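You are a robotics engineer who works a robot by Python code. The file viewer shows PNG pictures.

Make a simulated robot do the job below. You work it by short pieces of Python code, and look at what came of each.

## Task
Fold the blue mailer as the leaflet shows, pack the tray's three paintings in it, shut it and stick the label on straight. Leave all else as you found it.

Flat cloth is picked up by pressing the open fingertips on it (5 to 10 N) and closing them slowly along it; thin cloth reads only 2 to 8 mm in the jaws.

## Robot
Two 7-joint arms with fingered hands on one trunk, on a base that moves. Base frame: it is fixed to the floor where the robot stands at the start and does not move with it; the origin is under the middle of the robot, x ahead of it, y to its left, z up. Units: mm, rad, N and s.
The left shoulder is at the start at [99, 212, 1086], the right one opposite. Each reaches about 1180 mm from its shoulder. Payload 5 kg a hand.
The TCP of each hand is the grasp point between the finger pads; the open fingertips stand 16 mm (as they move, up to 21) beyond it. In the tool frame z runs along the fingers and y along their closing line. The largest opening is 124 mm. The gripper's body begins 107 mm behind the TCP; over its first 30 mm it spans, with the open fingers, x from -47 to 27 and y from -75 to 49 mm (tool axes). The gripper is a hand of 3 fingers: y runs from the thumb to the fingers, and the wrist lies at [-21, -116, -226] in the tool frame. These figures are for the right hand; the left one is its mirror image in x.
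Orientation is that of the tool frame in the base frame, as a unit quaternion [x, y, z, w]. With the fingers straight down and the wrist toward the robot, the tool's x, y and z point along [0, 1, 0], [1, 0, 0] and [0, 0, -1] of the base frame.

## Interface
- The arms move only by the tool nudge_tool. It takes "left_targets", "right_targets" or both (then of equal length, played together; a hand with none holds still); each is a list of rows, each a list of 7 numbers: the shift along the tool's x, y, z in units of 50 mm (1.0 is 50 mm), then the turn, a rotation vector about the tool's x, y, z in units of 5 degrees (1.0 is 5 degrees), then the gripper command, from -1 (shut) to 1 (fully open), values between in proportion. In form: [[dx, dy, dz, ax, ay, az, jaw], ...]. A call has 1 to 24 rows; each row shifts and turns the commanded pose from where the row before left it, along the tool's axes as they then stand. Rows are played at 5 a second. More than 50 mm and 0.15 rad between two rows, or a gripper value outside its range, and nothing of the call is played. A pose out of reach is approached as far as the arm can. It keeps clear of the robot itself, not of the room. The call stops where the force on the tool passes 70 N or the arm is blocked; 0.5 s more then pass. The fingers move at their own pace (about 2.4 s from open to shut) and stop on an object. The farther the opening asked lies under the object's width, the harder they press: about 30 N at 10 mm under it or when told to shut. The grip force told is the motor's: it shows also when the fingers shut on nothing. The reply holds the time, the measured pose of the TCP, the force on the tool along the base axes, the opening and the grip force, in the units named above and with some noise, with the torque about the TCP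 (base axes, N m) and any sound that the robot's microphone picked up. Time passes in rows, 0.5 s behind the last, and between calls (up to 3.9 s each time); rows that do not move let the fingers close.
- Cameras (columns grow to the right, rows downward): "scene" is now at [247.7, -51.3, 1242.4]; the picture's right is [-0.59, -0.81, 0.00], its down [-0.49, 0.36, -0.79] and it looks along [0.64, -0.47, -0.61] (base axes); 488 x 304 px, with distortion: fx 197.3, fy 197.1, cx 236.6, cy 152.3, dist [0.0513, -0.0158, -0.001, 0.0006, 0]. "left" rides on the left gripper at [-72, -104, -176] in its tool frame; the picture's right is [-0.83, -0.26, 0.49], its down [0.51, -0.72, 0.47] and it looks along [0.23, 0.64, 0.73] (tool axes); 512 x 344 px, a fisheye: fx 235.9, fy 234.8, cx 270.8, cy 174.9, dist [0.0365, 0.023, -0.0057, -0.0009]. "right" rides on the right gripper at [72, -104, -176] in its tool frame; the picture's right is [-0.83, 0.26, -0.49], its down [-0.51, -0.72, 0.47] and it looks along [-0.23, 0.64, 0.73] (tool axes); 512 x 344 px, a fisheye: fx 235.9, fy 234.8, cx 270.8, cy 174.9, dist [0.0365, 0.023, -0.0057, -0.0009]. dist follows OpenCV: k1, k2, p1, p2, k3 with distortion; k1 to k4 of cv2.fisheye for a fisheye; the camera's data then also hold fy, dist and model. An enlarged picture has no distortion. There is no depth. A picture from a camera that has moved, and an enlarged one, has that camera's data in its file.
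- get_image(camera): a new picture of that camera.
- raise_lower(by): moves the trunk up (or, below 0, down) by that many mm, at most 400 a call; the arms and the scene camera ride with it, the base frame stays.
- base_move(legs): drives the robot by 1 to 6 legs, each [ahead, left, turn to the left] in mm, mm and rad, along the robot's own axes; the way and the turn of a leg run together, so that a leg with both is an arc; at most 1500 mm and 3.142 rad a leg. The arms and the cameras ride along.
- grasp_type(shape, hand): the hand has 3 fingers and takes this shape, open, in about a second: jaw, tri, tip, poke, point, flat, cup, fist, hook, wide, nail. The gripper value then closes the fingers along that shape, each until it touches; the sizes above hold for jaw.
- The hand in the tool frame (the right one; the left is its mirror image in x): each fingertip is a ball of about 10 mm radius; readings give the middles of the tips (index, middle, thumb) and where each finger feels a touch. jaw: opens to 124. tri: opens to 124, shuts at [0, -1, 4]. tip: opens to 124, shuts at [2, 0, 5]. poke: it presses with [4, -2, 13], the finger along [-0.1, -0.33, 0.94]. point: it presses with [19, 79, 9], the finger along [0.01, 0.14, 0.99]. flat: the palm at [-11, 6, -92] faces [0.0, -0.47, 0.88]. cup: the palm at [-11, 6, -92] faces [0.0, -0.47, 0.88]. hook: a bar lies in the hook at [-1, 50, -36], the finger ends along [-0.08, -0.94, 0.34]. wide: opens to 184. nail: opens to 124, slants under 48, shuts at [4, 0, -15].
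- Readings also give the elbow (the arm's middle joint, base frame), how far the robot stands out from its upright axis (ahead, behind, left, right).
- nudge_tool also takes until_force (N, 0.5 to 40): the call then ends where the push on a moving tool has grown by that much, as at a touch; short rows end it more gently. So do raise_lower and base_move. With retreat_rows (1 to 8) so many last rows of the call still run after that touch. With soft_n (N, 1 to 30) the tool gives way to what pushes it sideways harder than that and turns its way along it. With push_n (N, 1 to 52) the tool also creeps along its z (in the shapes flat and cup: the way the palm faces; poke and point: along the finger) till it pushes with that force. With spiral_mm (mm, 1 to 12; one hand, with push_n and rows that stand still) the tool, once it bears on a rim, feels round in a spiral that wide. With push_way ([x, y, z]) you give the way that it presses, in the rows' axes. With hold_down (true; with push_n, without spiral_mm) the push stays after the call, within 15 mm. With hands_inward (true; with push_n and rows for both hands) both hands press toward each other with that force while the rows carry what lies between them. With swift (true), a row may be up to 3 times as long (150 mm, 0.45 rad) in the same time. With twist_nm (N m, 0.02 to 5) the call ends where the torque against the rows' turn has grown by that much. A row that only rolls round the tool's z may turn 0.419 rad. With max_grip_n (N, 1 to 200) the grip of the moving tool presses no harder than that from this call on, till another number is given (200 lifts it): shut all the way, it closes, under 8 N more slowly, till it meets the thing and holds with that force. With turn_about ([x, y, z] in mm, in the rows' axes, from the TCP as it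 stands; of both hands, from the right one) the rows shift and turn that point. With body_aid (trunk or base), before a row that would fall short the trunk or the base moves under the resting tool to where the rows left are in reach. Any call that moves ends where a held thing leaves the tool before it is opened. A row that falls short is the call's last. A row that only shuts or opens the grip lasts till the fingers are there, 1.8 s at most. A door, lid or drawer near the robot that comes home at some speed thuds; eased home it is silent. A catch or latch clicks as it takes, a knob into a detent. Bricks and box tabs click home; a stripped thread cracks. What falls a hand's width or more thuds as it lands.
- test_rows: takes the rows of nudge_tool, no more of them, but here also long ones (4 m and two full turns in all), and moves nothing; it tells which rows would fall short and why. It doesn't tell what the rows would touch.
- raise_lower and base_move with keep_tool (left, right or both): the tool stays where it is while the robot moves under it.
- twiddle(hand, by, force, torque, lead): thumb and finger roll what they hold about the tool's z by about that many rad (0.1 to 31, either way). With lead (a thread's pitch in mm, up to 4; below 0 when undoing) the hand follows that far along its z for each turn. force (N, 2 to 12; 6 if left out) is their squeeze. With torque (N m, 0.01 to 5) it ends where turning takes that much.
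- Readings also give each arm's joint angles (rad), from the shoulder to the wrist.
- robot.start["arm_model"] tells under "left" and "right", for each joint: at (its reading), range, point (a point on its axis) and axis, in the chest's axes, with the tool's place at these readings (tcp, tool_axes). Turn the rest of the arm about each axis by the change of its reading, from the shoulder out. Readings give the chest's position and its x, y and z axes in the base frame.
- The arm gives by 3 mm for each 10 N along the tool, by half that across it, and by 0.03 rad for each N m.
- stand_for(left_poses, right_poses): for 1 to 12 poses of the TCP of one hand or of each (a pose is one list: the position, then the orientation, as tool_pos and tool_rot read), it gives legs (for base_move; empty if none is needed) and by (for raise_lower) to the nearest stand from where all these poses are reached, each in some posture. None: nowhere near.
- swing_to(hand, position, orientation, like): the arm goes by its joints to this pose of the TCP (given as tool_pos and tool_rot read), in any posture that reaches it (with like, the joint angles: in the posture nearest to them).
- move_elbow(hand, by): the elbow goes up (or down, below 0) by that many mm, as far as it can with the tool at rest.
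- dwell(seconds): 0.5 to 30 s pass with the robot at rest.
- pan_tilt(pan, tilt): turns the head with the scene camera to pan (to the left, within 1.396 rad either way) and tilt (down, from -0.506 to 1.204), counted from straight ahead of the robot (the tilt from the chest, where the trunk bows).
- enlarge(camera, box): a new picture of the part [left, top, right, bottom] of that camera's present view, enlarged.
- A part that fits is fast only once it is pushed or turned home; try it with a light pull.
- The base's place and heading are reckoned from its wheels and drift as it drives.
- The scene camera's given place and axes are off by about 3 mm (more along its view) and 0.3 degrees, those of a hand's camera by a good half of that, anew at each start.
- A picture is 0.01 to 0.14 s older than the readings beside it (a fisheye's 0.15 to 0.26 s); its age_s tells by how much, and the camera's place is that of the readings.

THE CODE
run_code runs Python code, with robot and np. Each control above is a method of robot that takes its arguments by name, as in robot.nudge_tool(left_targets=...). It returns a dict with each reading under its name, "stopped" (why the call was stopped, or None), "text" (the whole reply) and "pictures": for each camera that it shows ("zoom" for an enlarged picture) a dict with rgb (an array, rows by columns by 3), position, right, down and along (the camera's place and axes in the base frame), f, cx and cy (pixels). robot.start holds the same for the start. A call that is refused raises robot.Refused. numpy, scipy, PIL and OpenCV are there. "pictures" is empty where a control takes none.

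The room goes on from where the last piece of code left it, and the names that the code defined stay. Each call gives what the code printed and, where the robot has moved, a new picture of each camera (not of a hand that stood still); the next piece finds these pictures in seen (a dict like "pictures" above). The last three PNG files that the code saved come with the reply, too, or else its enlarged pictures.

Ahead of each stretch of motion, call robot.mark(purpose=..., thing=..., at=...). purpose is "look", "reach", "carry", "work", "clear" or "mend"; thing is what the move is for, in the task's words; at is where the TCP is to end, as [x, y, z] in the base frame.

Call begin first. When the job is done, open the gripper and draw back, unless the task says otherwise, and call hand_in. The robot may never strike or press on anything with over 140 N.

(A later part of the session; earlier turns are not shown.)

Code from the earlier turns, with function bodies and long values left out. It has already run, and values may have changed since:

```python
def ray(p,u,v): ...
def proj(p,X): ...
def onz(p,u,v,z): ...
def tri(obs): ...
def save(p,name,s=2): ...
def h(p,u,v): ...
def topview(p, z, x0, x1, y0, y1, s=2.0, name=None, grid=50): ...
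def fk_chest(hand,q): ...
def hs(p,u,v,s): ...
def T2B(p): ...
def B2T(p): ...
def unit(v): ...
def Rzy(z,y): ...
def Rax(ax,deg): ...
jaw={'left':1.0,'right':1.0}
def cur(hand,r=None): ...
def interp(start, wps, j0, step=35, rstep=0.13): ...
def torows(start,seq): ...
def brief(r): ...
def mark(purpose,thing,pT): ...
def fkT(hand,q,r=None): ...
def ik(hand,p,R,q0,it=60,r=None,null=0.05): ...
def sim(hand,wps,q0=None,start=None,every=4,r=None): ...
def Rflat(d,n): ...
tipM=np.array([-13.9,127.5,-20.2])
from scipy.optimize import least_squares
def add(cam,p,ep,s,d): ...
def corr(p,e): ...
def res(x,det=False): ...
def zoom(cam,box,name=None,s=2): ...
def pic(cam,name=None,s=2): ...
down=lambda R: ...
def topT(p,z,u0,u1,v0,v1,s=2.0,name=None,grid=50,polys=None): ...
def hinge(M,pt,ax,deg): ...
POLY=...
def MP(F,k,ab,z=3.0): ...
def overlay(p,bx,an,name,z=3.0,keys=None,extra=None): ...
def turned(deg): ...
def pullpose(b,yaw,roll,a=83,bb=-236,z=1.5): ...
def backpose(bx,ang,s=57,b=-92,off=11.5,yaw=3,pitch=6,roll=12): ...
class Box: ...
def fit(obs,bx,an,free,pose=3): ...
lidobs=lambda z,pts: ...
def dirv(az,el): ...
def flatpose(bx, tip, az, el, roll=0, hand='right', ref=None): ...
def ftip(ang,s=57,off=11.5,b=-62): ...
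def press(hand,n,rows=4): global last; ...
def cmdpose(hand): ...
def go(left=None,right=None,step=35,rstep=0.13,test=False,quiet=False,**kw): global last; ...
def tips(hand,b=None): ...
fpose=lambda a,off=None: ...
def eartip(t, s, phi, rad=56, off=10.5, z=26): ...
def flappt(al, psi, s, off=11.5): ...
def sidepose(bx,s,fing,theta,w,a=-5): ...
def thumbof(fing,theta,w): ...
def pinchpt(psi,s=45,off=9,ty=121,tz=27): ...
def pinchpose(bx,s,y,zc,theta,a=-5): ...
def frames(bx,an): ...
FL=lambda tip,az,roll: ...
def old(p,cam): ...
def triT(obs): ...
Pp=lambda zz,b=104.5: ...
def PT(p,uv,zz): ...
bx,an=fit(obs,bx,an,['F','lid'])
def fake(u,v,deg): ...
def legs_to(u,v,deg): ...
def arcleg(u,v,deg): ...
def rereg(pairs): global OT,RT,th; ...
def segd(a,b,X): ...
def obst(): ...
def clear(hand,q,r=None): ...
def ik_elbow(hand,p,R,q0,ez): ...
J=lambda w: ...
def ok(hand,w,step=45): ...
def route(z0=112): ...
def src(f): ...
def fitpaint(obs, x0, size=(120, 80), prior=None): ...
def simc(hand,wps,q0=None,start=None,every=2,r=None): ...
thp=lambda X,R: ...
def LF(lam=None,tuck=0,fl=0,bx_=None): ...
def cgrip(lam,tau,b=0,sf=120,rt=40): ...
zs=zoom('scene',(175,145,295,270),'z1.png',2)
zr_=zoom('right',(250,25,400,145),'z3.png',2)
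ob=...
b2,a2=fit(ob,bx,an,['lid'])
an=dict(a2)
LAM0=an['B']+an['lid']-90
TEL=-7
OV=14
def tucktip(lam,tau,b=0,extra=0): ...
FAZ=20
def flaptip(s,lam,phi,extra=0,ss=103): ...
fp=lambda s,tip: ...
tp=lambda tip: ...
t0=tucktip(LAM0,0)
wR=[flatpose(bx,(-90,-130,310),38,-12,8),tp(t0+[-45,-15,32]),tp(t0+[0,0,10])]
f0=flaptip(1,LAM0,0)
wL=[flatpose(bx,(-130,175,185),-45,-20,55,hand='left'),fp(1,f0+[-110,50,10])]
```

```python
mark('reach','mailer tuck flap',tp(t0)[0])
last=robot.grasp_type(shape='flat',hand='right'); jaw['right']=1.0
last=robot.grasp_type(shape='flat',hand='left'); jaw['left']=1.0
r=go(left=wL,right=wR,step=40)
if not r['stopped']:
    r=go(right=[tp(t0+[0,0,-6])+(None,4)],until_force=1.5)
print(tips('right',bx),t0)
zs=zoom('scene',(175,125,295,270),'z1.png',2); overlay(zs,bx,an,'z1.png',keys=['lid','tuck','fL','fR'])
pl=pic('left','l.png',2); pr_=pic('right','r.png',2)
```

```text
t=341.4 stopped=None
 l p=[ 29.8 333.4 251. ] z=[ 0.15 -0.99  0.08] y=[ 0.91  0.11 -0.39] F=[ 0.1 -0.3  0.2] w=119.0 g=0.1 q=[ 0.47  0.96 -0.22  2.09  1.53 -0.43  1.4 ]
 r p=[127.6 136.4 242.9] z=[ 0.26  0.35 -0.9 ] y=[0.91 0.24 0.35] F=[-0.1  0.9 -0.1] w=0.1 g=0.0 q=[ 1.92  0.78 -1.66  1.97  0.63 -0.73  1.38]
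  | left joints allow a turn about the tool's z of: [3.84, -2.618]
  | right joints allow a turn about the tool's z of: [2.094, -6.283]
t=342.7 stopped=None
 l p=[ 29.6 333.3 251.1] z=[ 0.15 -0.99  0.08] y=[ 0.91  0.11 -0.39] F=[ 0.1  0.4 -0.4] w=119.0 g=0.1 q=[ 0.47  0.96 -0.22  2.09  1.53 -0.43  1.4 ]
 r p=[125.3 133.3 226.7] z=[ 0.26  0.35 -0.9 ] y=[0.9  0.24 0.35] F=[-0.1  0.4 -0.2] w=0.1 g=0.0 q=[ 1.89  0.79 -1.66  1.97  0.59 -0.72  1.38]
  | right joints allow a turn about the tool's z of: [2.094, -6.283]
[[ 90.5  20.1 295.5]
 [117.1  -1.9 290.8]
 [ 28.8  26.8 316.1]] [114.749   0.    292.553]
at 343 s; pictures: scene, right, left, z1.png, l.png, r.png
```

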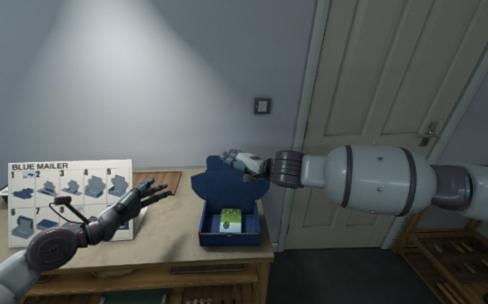

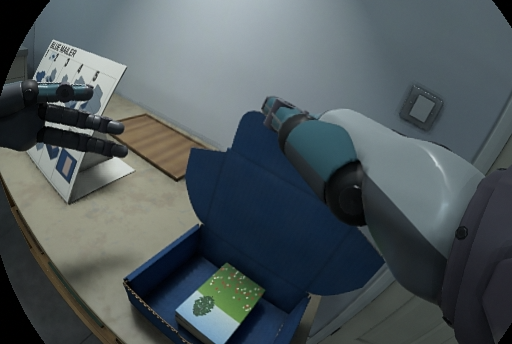

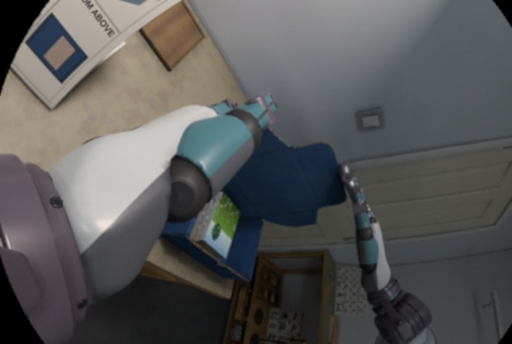

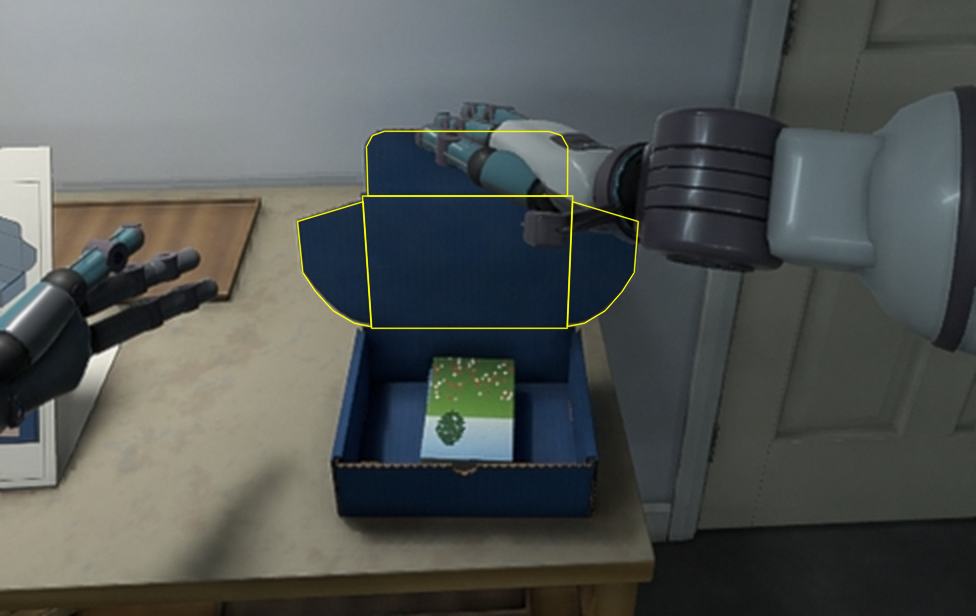

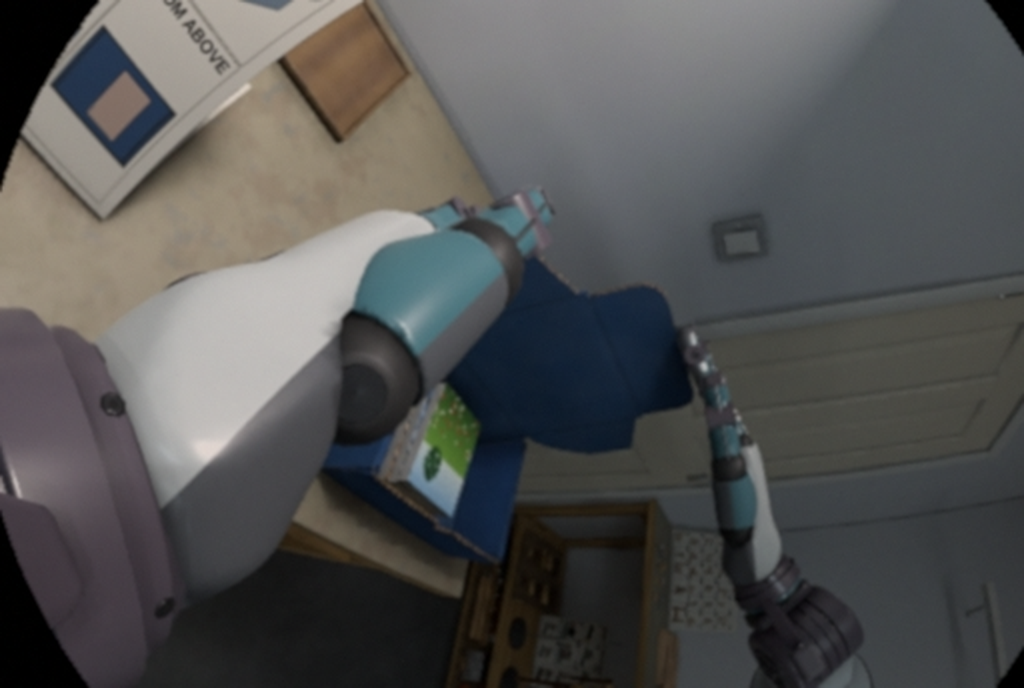

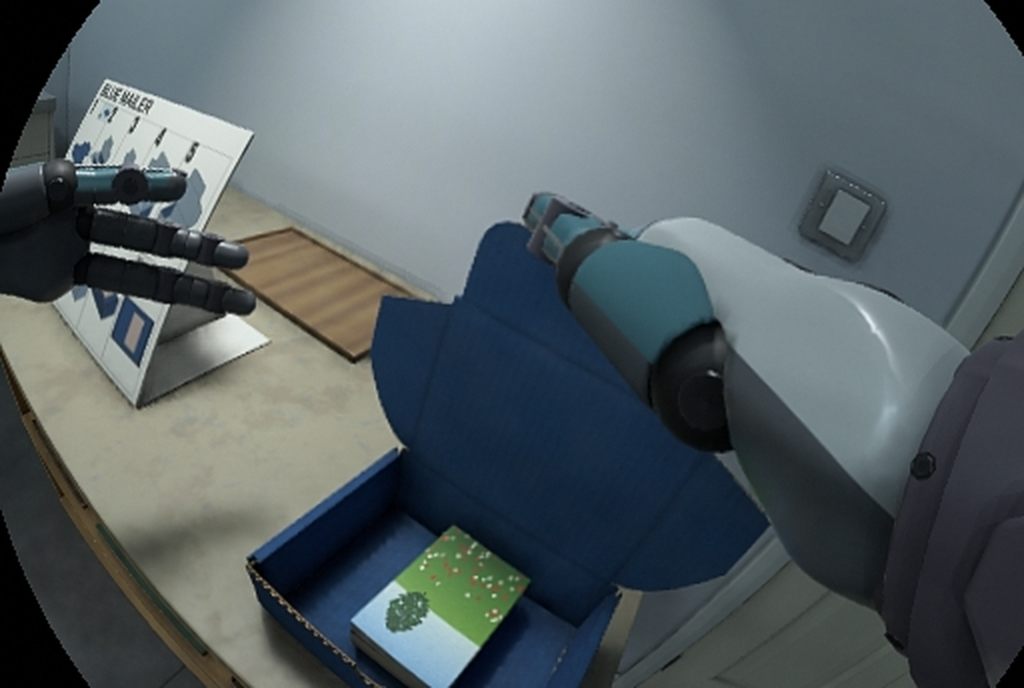

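```python
print(last['right_fingertips'],last['left_fingertips'])
pc,Rc=cur('right'); print(bx.inv(pc+Rc@tipM))
zl=zoom('left',(290,120,400,230),'z2.png',1)
overlay(zl,bx,an,'z3.png',keys=['lid','tuck'],extra=[pc+Rc@np.array(t) for t in last['right_fingertips']])
```

```text
[[16.0, 115.2, -26.7], [-15.0, 131.0, -24.1], [50.9, 69.3, -57.6]] [[-16.7, 118.3, -31.1], [15.2, 130.9, -23.7], [-50.6, 68.7, -58.6]]
[114.51   -0.519 286.356]
at 343 s; pictures: z2.png, z3.png
```

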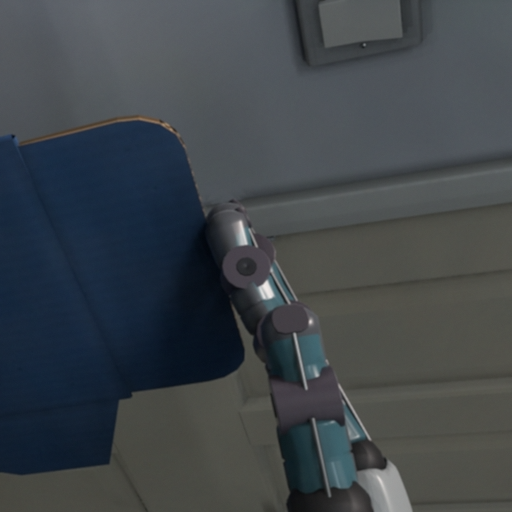

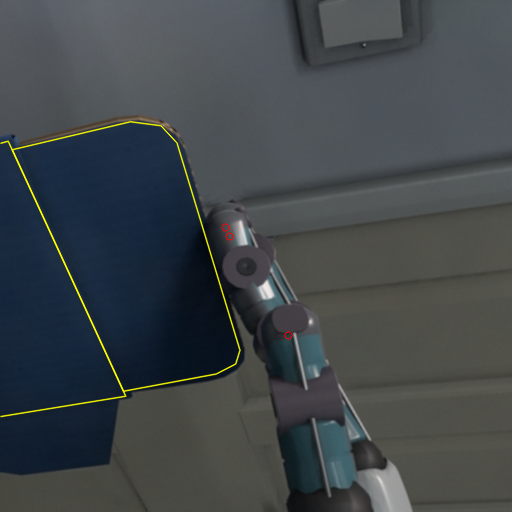

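```python
tipM_old=tipM.copy(); tipM=np.array([-15.0,131.0,-24.0])
r=go(right=[tp(t0+[1,0,-9])+(None,3)],until_force=1.8)
print(tips('right',bx),t0, last['right_fingertips'])
```

```text
t=343.6 stopped=stopped in row 2 (right hand): the force on the tool changed by as much as was asked; the commanded pose now lies on the row's line, as far along as the tool got
 l p=[ 29.6 333.4 250.9] z=[ 0.15 -0.99  0.08] y=[ 0.91  0.11 -0.39] F=[-0.1 -0.2  0. ] w=119.0 g=0.1 q=[ 0.47  0.96 -0.22  2.09  1.53 -0.43  1.4 ]
 r p=[124.7 134.3 223.9] z=[ 0.27  0.35 -0.9 ] y=[0.9  0.23 0.36] F=[0.  0.2 0.4] w=0.1 g=0.1 q=[ 1.88  0.79 -1.66  1.97  0.57 -0.73  1.4 ]
  | right joints allow a turn about the tool's z of: [2.094, -6.283]
  | stopped in row 2 (right hand): the force on the tool changed by as much as was asked; the commanded pose now lies on the row's line, as far along as the tool got
[[ 91.1  21.1 294. ]
 [116.3  -1.9 288.6]
 [ 28.   27.4 313.5]] [114.749   0.    292.553] [[16.4, 116.8, -26.8], [-15.0, 131.0, -24.1], [50.9, 69.3, -57.6]]
at 344 s; pictures: scene
```

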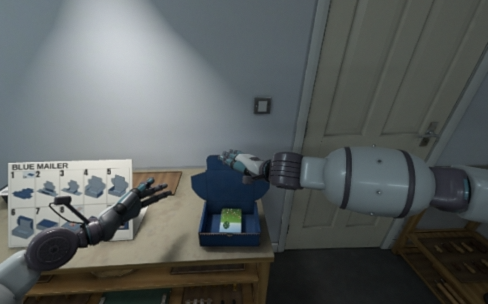

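```python
mark('work','mailer tuck flap',tp(tucktip(1,100))[0])
w=[tp(tucktip(LAM0,0,extra=-6.5))+(None,1),tp(tucktip(-2,2,extra=-6.5))+(None,2),tp(tucktip(0,8,extra=-6.5))+(None,2),tp(tucktip(1,18,extra=-6.5))+(None,2),tp(tucktip(1,32,extra=-6.5))+(None,2)]
r=go(right=w,until_force=12)
print(tips('right',bx),tucktip(1,32,extra=-6.5))
zl=zoom('left',(230,110,400,280),'z2.png',2)
a_=dict(an); a_.update(lid=1+90-an['B'],tuck=32)
overlay(zl,bx,a_,'z2.png',keys=['lid','tuck'])
zs=zoom('scene',(175,125,295,270),'z1.png',2); overlay(zs,bx,a_,'z1.png',keys=['lid','tuck','fL','fR','F'])
```

```text
t=346.7 stopped=None
 l p=[ 27.5 332.5 250.5] z=[ 0.15 -0.99  0.08] y=[ 0.91  0.11 -0.39] F=[ 0.1 -0.3  0.4] w=119.0 g=0.1 q=[ 0.46  0.96 -0.22  2.09  1.53 -0.43  1.4 ]
 r p=[ 65.4 137.3 216. ] z=[ 0.27  0.36 -0.89] y=[0.9  0.24 0.37] F=[-0.2 -1.5  5.1] w=0.1 g=0.0 q=[ 1.82  0.84 -1.63  2.12  0.46 -0.81  1.47]
  | right_touch: [-, [-18.6, 116.4, -31.8], -]
  | right joints allow a turn about the tool's z of: [1.92, -5.934]
[[ 28.3  20.8 282.6]
 [ 57.5  -1.6 284.7]
 [-32.8  27.3 306.1]] [ 56.778  -0.    276.459]
at 347 s; pictures: scene, right, z2.png, z1.png
```

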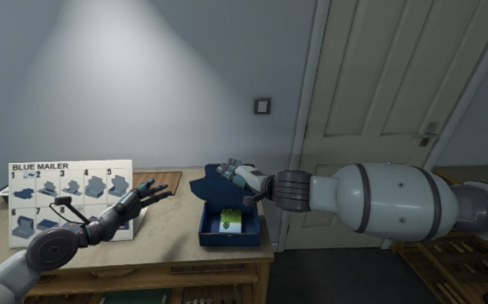

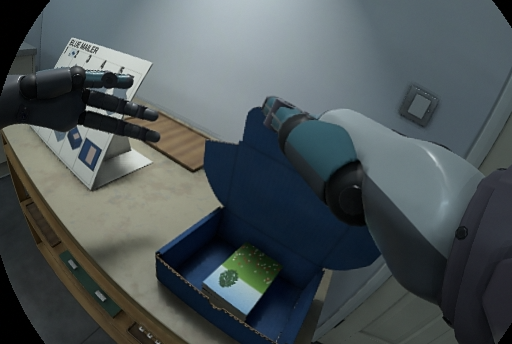

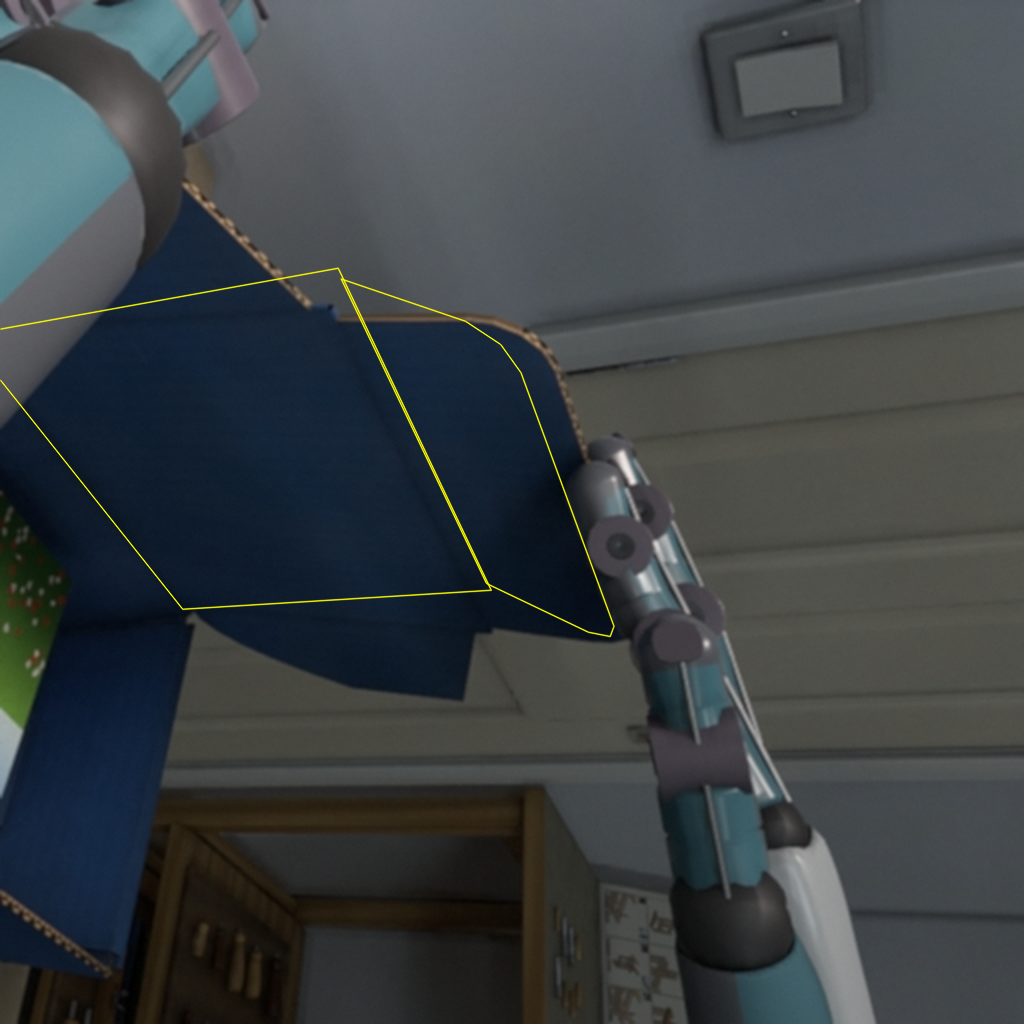

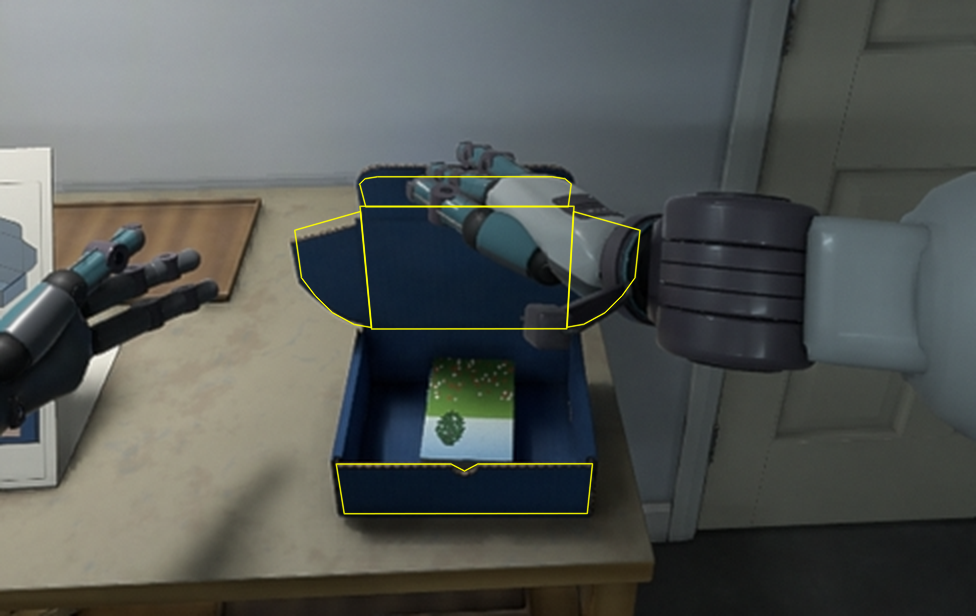

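```python
w=[tp(tucktip(1,38,extra=-12))+(None,2),tp(tucktip(1,55,extra=-12))+(None,3)]
r=go(right=w,until_force=8)
print(tips('right',bx),tucktip(1,55,extra=-12))
zl=zoom('left',(230,110,400,280),'z2.png',2)
a_=dict(an); a_.update(lid=1+90-an['B'],tuck=55)
overlay(zl,bx,a_,'z2.png',keys=['lid','tuck'])
zs=zoom('scene',(175,125,295,270),'z1.png',2); overlay(zs,bx,a_,'z1.png',keys=['lid','tuck','fL','fR','F'])
```

```text
t=348.2 stopped=stopped in row 4 (right hand): the force on the tool changed by as much as was asked; the commanded pose now lies on the row's line, as far along as the tool got
 l p=[ 27.5 332.8 250.9] z=[ 0.15 -0.99  0.08] y=[ 0.91  0.1  -0.39] F=[0.5 0.9 0.3] w=119.0 g=0.2 q=[ 0.47  0.96 -0.22  2.09  1.53 -0.43  1.4 ]
 r p=[ 57.7 138.8 211.7] z=[ 0.31  0.35 -0.88] y=[0.88 0.23 0.41] F=[-1.1 -0.7  8.1] w=0.1 g=0.1 q=[ 1.77  0.85 -1.61  2.15  0.37 -0.84  1.49]
  | right_touch: [-, [-16.3, 112.7, -29.7], -]
  | right joints allow a turn about the tool's z of: [1.92, -5.934]
  | stopped in row 4 (right hand): the force on the tool changed by as much as was asked; the commanded pose now lies on the row's line, as far along as the tool got
[[ 20.9  21.5 287.9]
 [ 44.4  -1.  279.3]
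 [-44.3  28.2 302.9]] [ 37.622   0.    252.834]
at 348 s; pictures: scene, right, z2.png, z1.png
```

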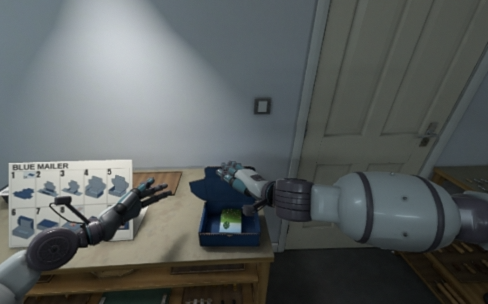

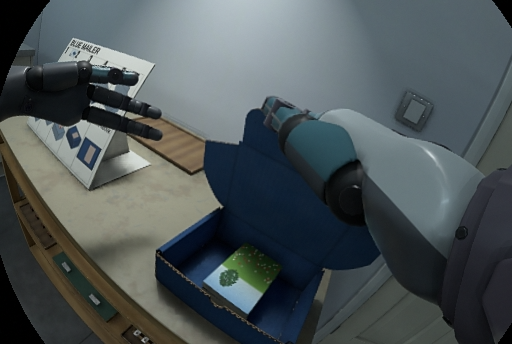

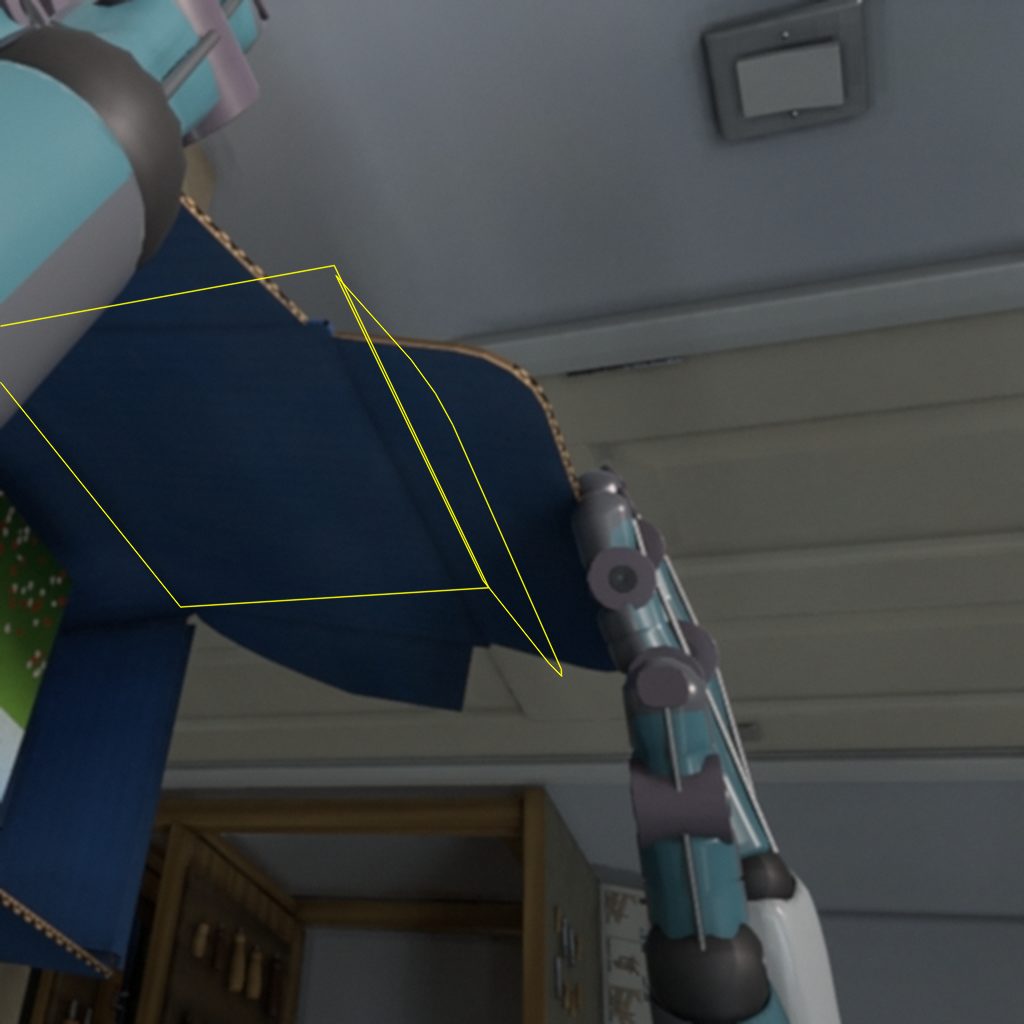

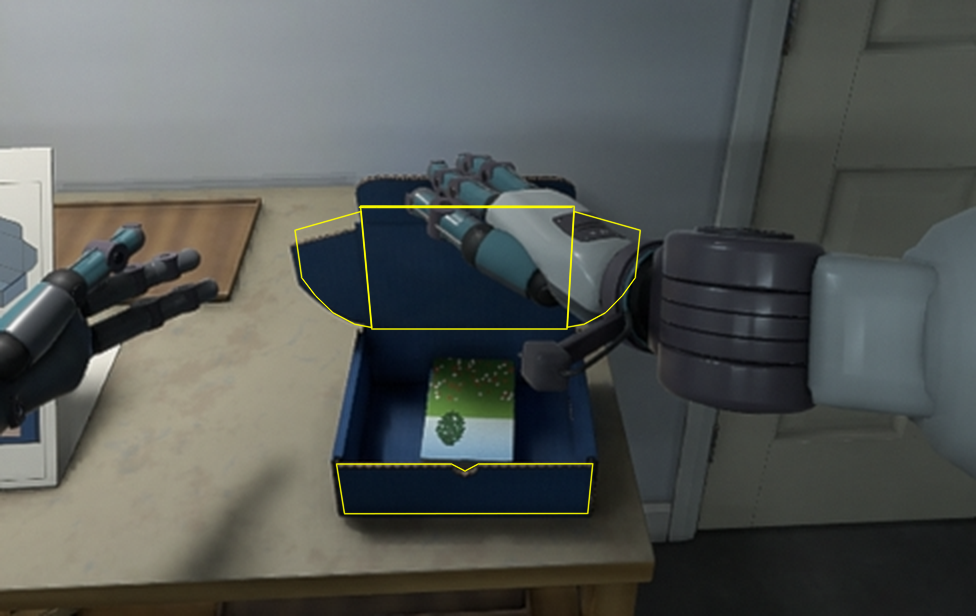

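```python
ob=[(zl,(327,322),'lid',(295,96.5)),(zl,(490,645),'lid',(295,-96.5)),(zl,(461,710),'fR',(268,-158.5)),(zl,(350,692),'fR',(212,-158.5)),(zl,(485,355),'tuck',(345,90)),(zl,(540,395),'tuck',(360,73)),(zs,(292,246),'fL',(268,158.5)),(zs,(373,178),'tuck',(360,73)),(zs,(560,177),'tuck',(360,-73))]
b_,a_=fit(ob,bx,dict(an,tuck=13),['lid','tuck'],pose=0) if False else (None,None)
def fitang(obs,free,x0,bx_=None,base=None):
    def un(x):
        a=dict(base or an); a.update(dict(zip(free,x))); return a
    def f(x):
        F=frames(bx_ or bx,un(x)); out=[]
        for o in obs:
            p,uv,k,ab=o[:4]; s=p.get('s',2); out+=list((proj(p,[T2B(MP(F,k,ab,o[4] if len(o)>4 else 1.5))])[0]+.5)*s-.5-np.array(uv))
        return np.array(out)
    so=least_squares(f,np.array(x0,float)); a=un(so.x); print({k:round(float(a[k]),1) for k in free},'lam %.1f'%(a['B']+a['lid']-90),np.round(so.fun)); return a
a_=fitang(ob,['lid','tuck'],[10,13])
print(bx.inv(MP(frames(bx,a_),'tuck',(360,0),1.5)), last['right_wrist_torque'])
print(cmdpose('right')[0]-cur('right')[0]); pc,Rc=cur('right'); print(bx.inv(pc+Rc@tipM))
```

```text
{'lid': 14.7, 'tuck': 5.4} lam 11.7 [-12.   3. -11.  -3.  -3.  -6.  -3.  -6. -14.  -5.  -6.  -3.  -2.  -0.   3.  -1.  -7.   0.]
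[ 31.122   0.    278.722] [0.07, -0.83, -0.04]
[ 0.522  0.518 -2.237]
[ 45.365  -0.795 282.718]
at 348 s; pictures: none, as the robot has not moved
```

```python
def rel(hand,ds,**kw):
    # pure shifts (box axes), one row each
    global last
    p,R=cur(hand); rows=[[*map(float,R.T@(bx.R@np.array(d,float))/50),0,0,0,float(jaw[hand])] for d in ds]
    last=robot.nudge_tool(**{hand+'_targets':rows},**kw); brief(last); return last
r=rel('right',[(-1,0,-4),(-1.5,0,-4),(-2,0,-4),(-3,0,-4),(-4,0,-4),(-4,0,-4)],until_force=12)
print(tips('right',bx))
zl=zoom('left',(230,110,400,280),'z2.png',2)
zs=zoom('scene',(175,125,295,270),'z1.png',2); overlay(zs,bx,a_,'z1.png',keys=['F'])
```

```text
t=350.0 stopped=None
 l p=[ 29.  331.8 250.3] z=[ 0.15 -0.99  0.08] y=[ 0.91  0.11 -0.39] F=[ 0.8  0.3 -0.5] w=119.0 g=0.0 q=[ 0.46  0.96 -0.22  2.09  1.53 -0.43  1.4 ]
 r p=[ 43.3 139.9 184.5] z=[ 0.31  0.35 -0.88] y=[0.88 0.23 0.4 ] F=[0.2 0.4 1.8] w=0.1 g=0.0 q=[ 1.73  0.85 -1.62  2.17  0.3  -0.84  1.52]
  | right_touch: [-, [-17.0, 94.0, -37.8], -]
  | right joints allow a turn about the tool's z of: [1.92, -5.934]
[[  5.6  21.8 259.8]
 [ 28.   -2.1 244.3]
 [-58.2  28.7 275.5]]
at 350 s; pictures: scene, right, z2.png, z1.png
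```

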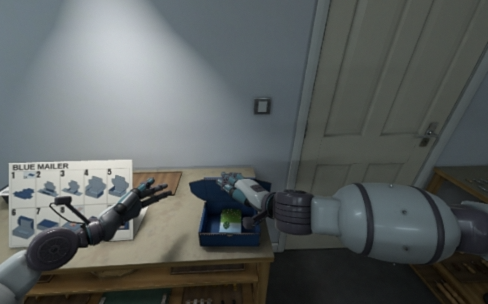

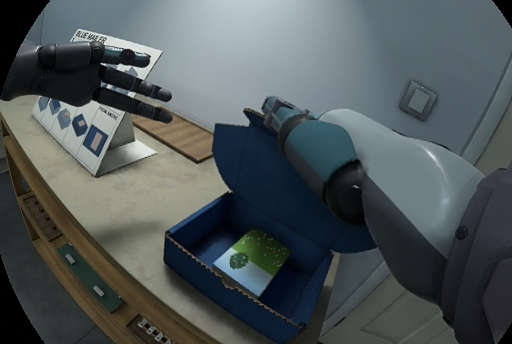

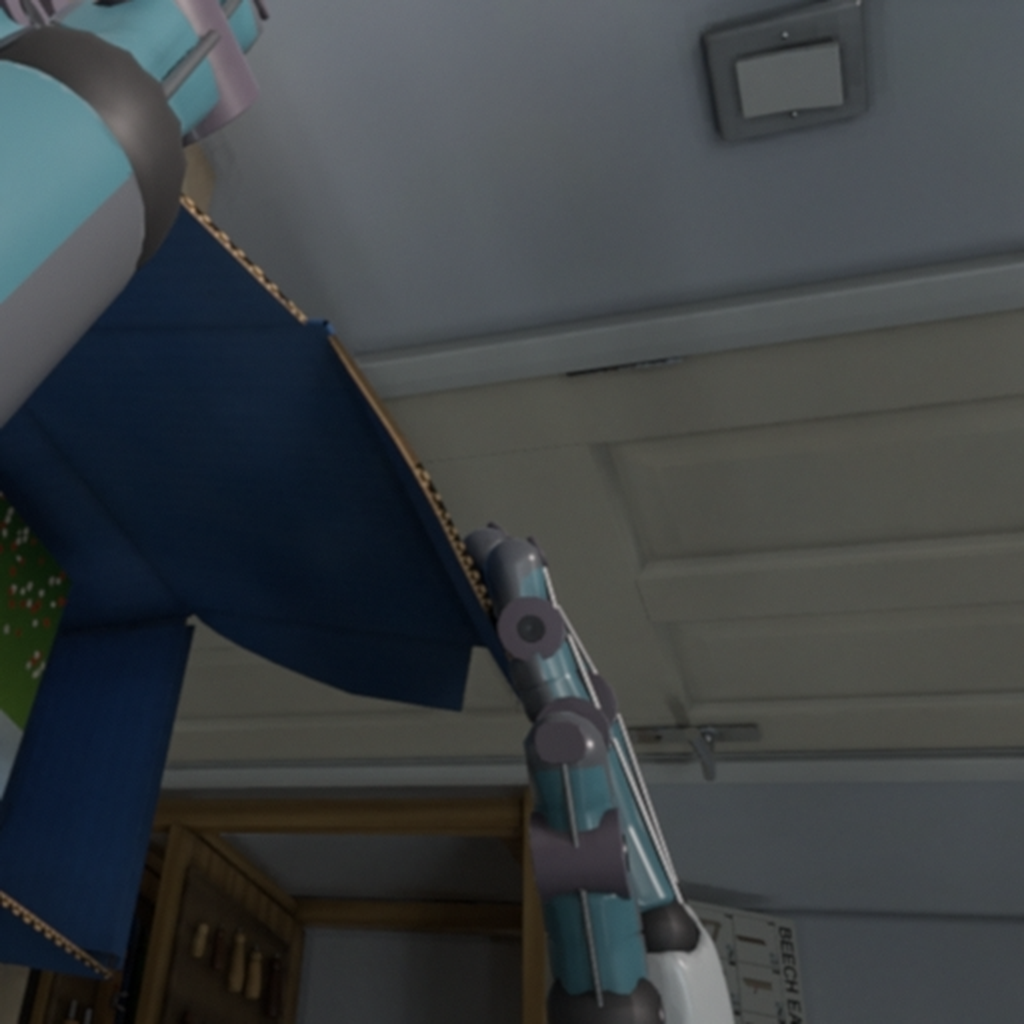

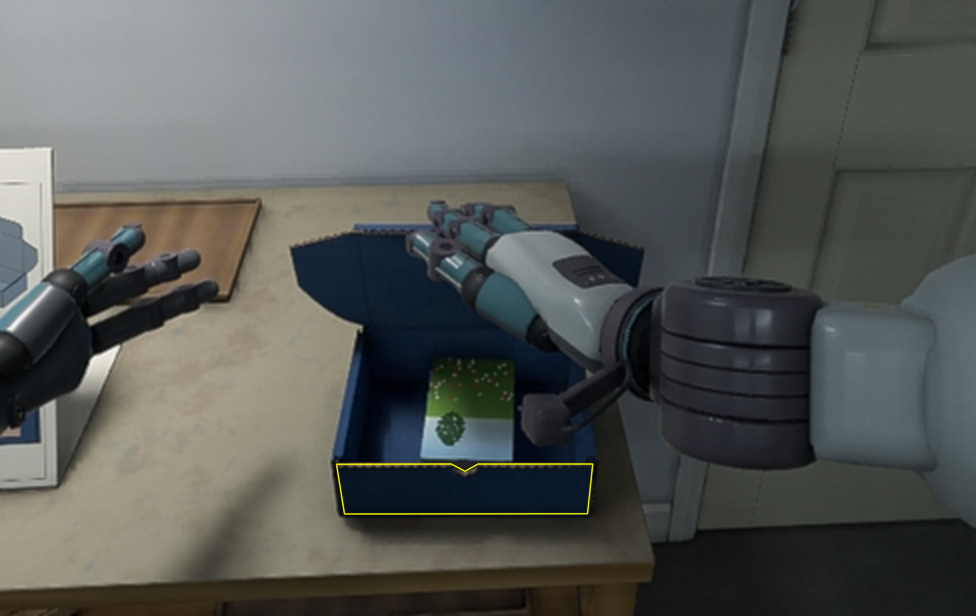

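```python
r=rel('right',[(-1,0,-7),(-1,0,-7),(-1,0,-6),(0,0,-6),(0,0,-5)],until_force=10)
print(tips('right',bx))
zl=zoom('left',(230,110,400,280),'z2.png',2)
zs=zoom('scene',(175,125,295,270),'z1.png',2)
```

```text
t=352.0 stopped=None
 l p=[ 27.8 332.3 250.3] z=[ 0.15 -0.99  0.08] y=[ 0.91  0.11 -0.39] F=[0.7 0.3 0.5] w=119.0 g=0.0 q=[ 0.46  0.96 -0.22  2.09  1.53 -0.43  1.4 ]
 r p=[ 39.2 141.2 157.5] z=[ 0.31  0.35 -0.88] y=[0.89 0.23 0.4 ] F=[-1.7 -1.8  5.7] w=0.1 g=0.1 q=[ 1.66  0.85 -1.61  2.16  0.23 -0.84  1.54]
  | right_touch: [-, [-15.4, 131.4, -23.3], -]
  | right joints allow a turn about the tool's z of: [1.92, -5.76]
[[  3.7  21.9 242.6]
 [ 29.7  -0.3 234.7]
 [-62.2  29.3 248.7]]
at 352 s; pictures: scene, right, z2.png, z1.png
```

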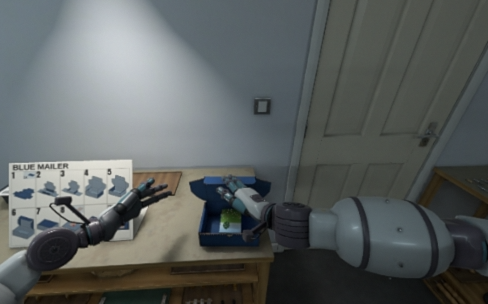

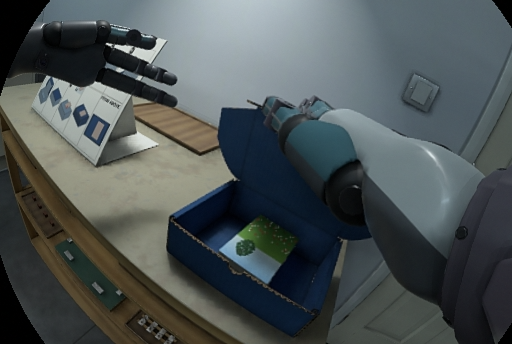

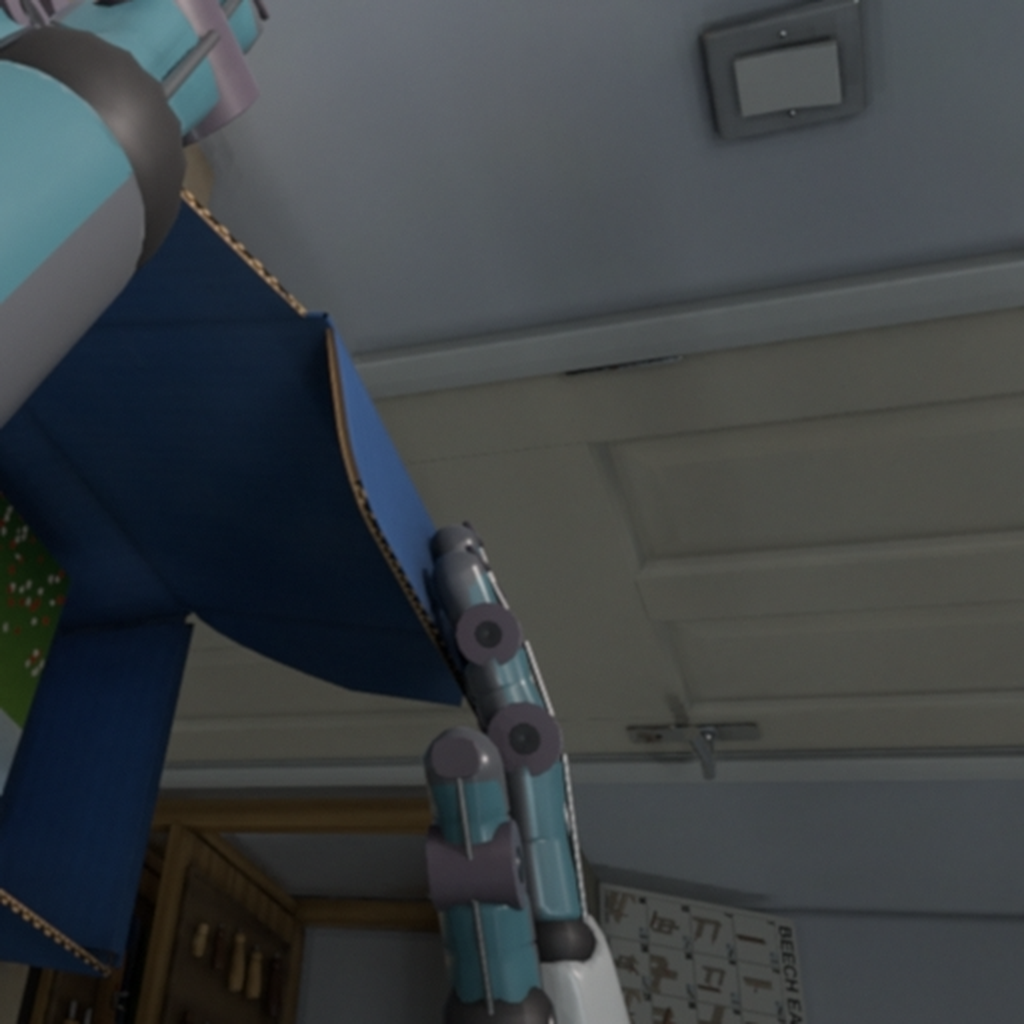

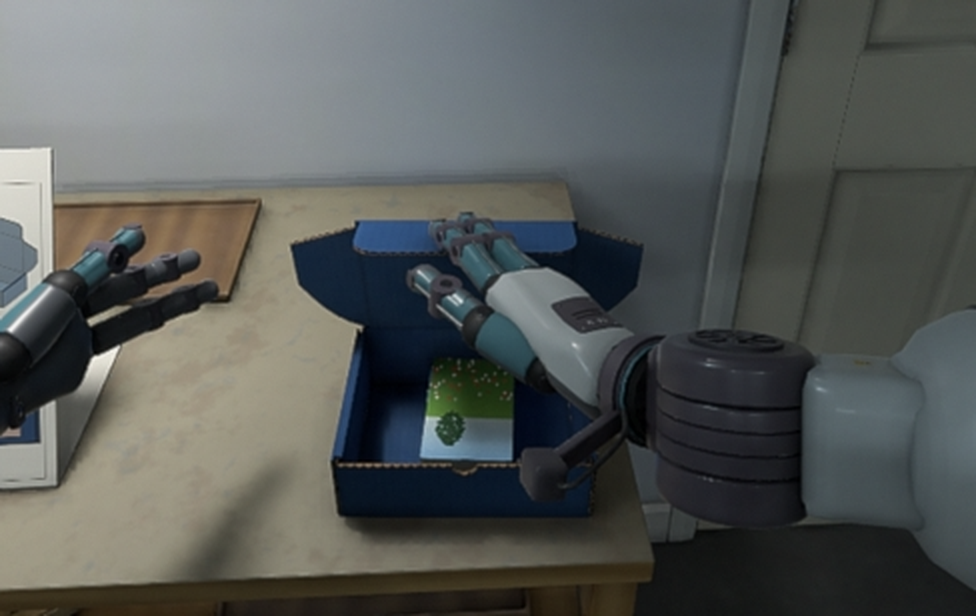

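```python
ob=[(zs,(290,243),'fL',(268,158.5)),(zs,(644,244),'fR',(268,-158.5)),(zs,(355,221),'lid',(295,96.5),0),(zs,(577,221),'lid',(295,-96.5),0),(zs,(372,254),'tuck',(360,73)),(zs,(560,254),'tuck',(360,-73))]
a_=fitang(ob,['lid','tuck'],[12,70])
r=rel('right',[(-3,0,-6),(-3,0,-6),(-3,0,-5),(-2,0,-5)],until_force=8)
print(tips('right',bx))
zl=zoom('left',(230,110,400,280),'z2.png',2)
zs=zoom('scene',(175,125,295,270),'z1.png',2)
```

```text
{'lid': 13.4, 'tuck': 66.6} lam 10.4 [ 0.  1. -2. -0.  2.  1. -2.  1.  1. -0. -6. -0.]
t=353.5 stopped=None
 l p=[ 27.4 332.4 250.5] z=[ 0.15 -0.99  0.08] y=[ 0.91  0.11 -0.39] F=[-0.6 -0.1  0.6] w=119.0 g=0.1 q=[ 0.46  0.96 -0.22  2.09  1.53 -0.43  1.4 ]
 r p=[ 26.3 141.1 137.3] z=[ 0.33  0.36 -0.88] y=[0.88 0.23 0.42] F=[-3.1  0.2 10. ] w=0.1 g=0.1 q=[ 1.61  0.86 -1.62  2.17  0.14 -0.84  1.58]
  | right_touch: [-, [-17.8, 131.6, -17.4], -]
  | right joints allow a turn about the tool's z of: [1.92, -5.76]
[[-10.6  21.4 218.2]
 [ 12.7  -0.2 209.8]
 [-76.9  28.4 229. ]]
at 354 s; pictures: scene, right, z2.png, z1.png
```

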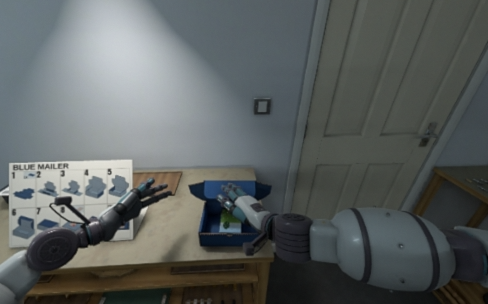

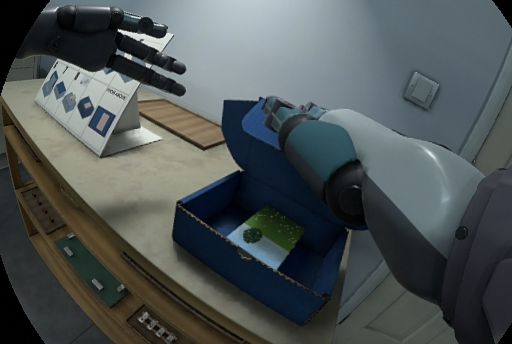

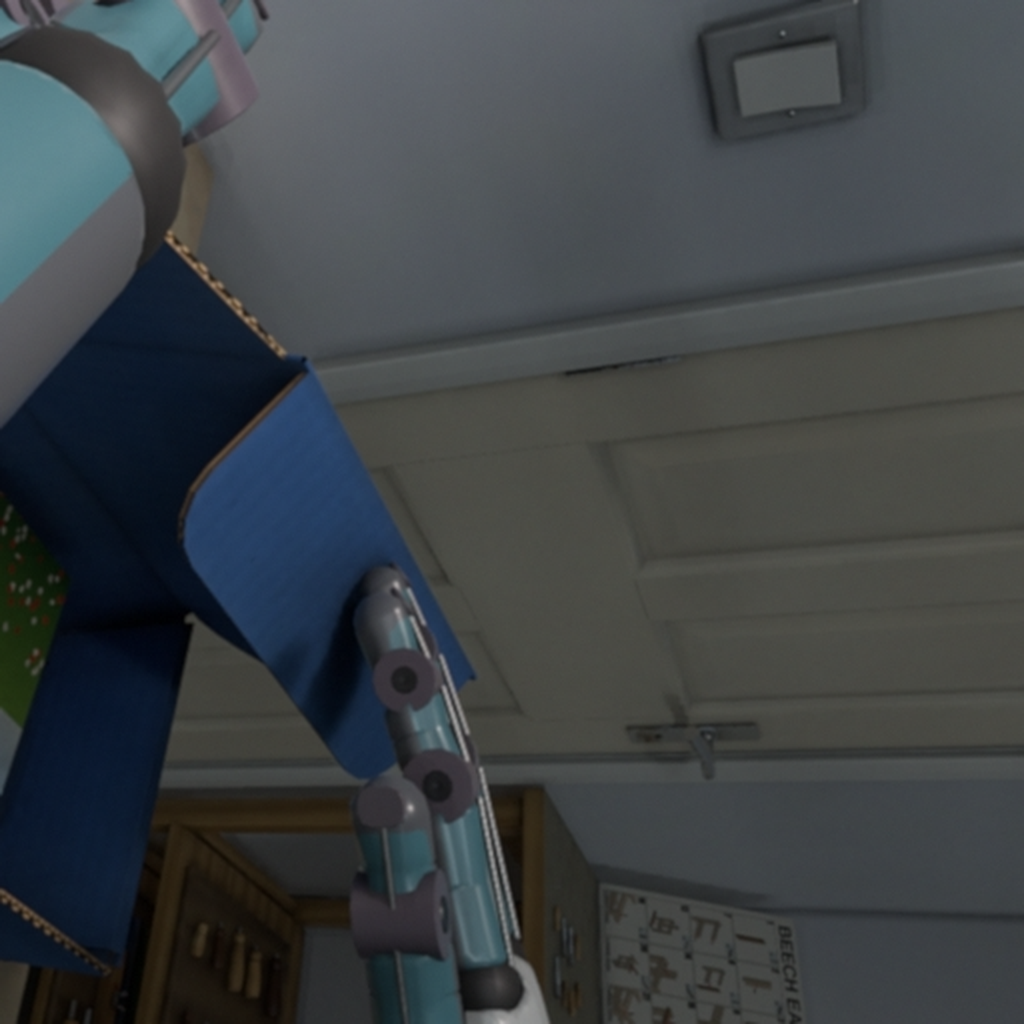

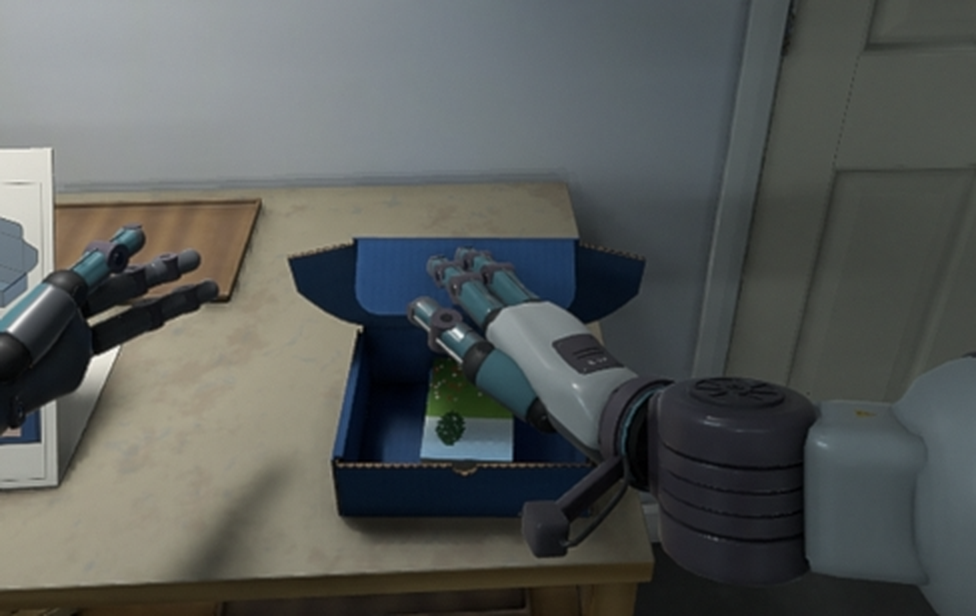

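```python
ob=[(zs,(287,258),'fL',(268,158.5)),(zs,(647,259),'fR',(268,-158.5)),(zs,(353,238),'lid',(295,96.5),0),(zs,(580,238),'lid',(295,-96.5),0),(zs,(374,315),'tuck',(360,73))]
a_=fitang(ob,['lid','tuck'],[18,100])
pc,Rc=cur('right'); tn=bx.inv(pc+Rc@tipM); print(tn)
f0R=flaptip(-1,0,0)
w=[tp(tn+[8,0,14])+(None,2),tp(tn+[16,0,48])+(None,2),flatpose(bx,(25,-60,280),24,-9,35),flatpose(bx,(10,-160,235),22,-15,80),fp(-1,f0R+[-60,-40,5])]
wl=[fp(1,flaptip(1,0,0)+[-60,40,5])+(None,16)]
if ok('right',w):
    mark('reach','mailer lid side flaps',w[-1][0])
    r=go(right=w,left=wl)
zl=pic('left','l.png',2); zr_=pic('right','r.png',2)
zs=zoom('scene',(175,125,295,270),'z1.png',2)
```

```text
{'lid': 21.1, 'tuck': 103.2} lam 18.1 [ 1.  0. -2. -1.  1.  1. -3.  1.  2. -1.]
[ 12.917  -0.575 209.917]
t=358.4 stopped=None
 l p=[ 65.8 315.4 247.3] z=[ 0.15 -0.99  0.09] y=[ 0.91  0.1  -0.39] F=[1.4 1.2 0.3] w=119.0 g=0.1 q=[ 0.59  0.89 -0.29  2.01  1.48 -0.47  1.42]
 r p=[ 53.   -9.6 243.5] z=[0.26 0.96 0.07] y=[ 0.88 -0.2  -0.43] F=[0.9 0.2 0.1] w=0.1 g=0.1 q=[ 1.12  1.16 -1.05  2.04  0.8  -0.11  2.36]
  | left joints allow a turn about the tool's z of: [3.84, -2.618]
  | right joints allow a turn about the tool's z of: [0.175, -6.283]
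at 358 s; pictures: scene, right, left, l.png, r.png, z1.png
```

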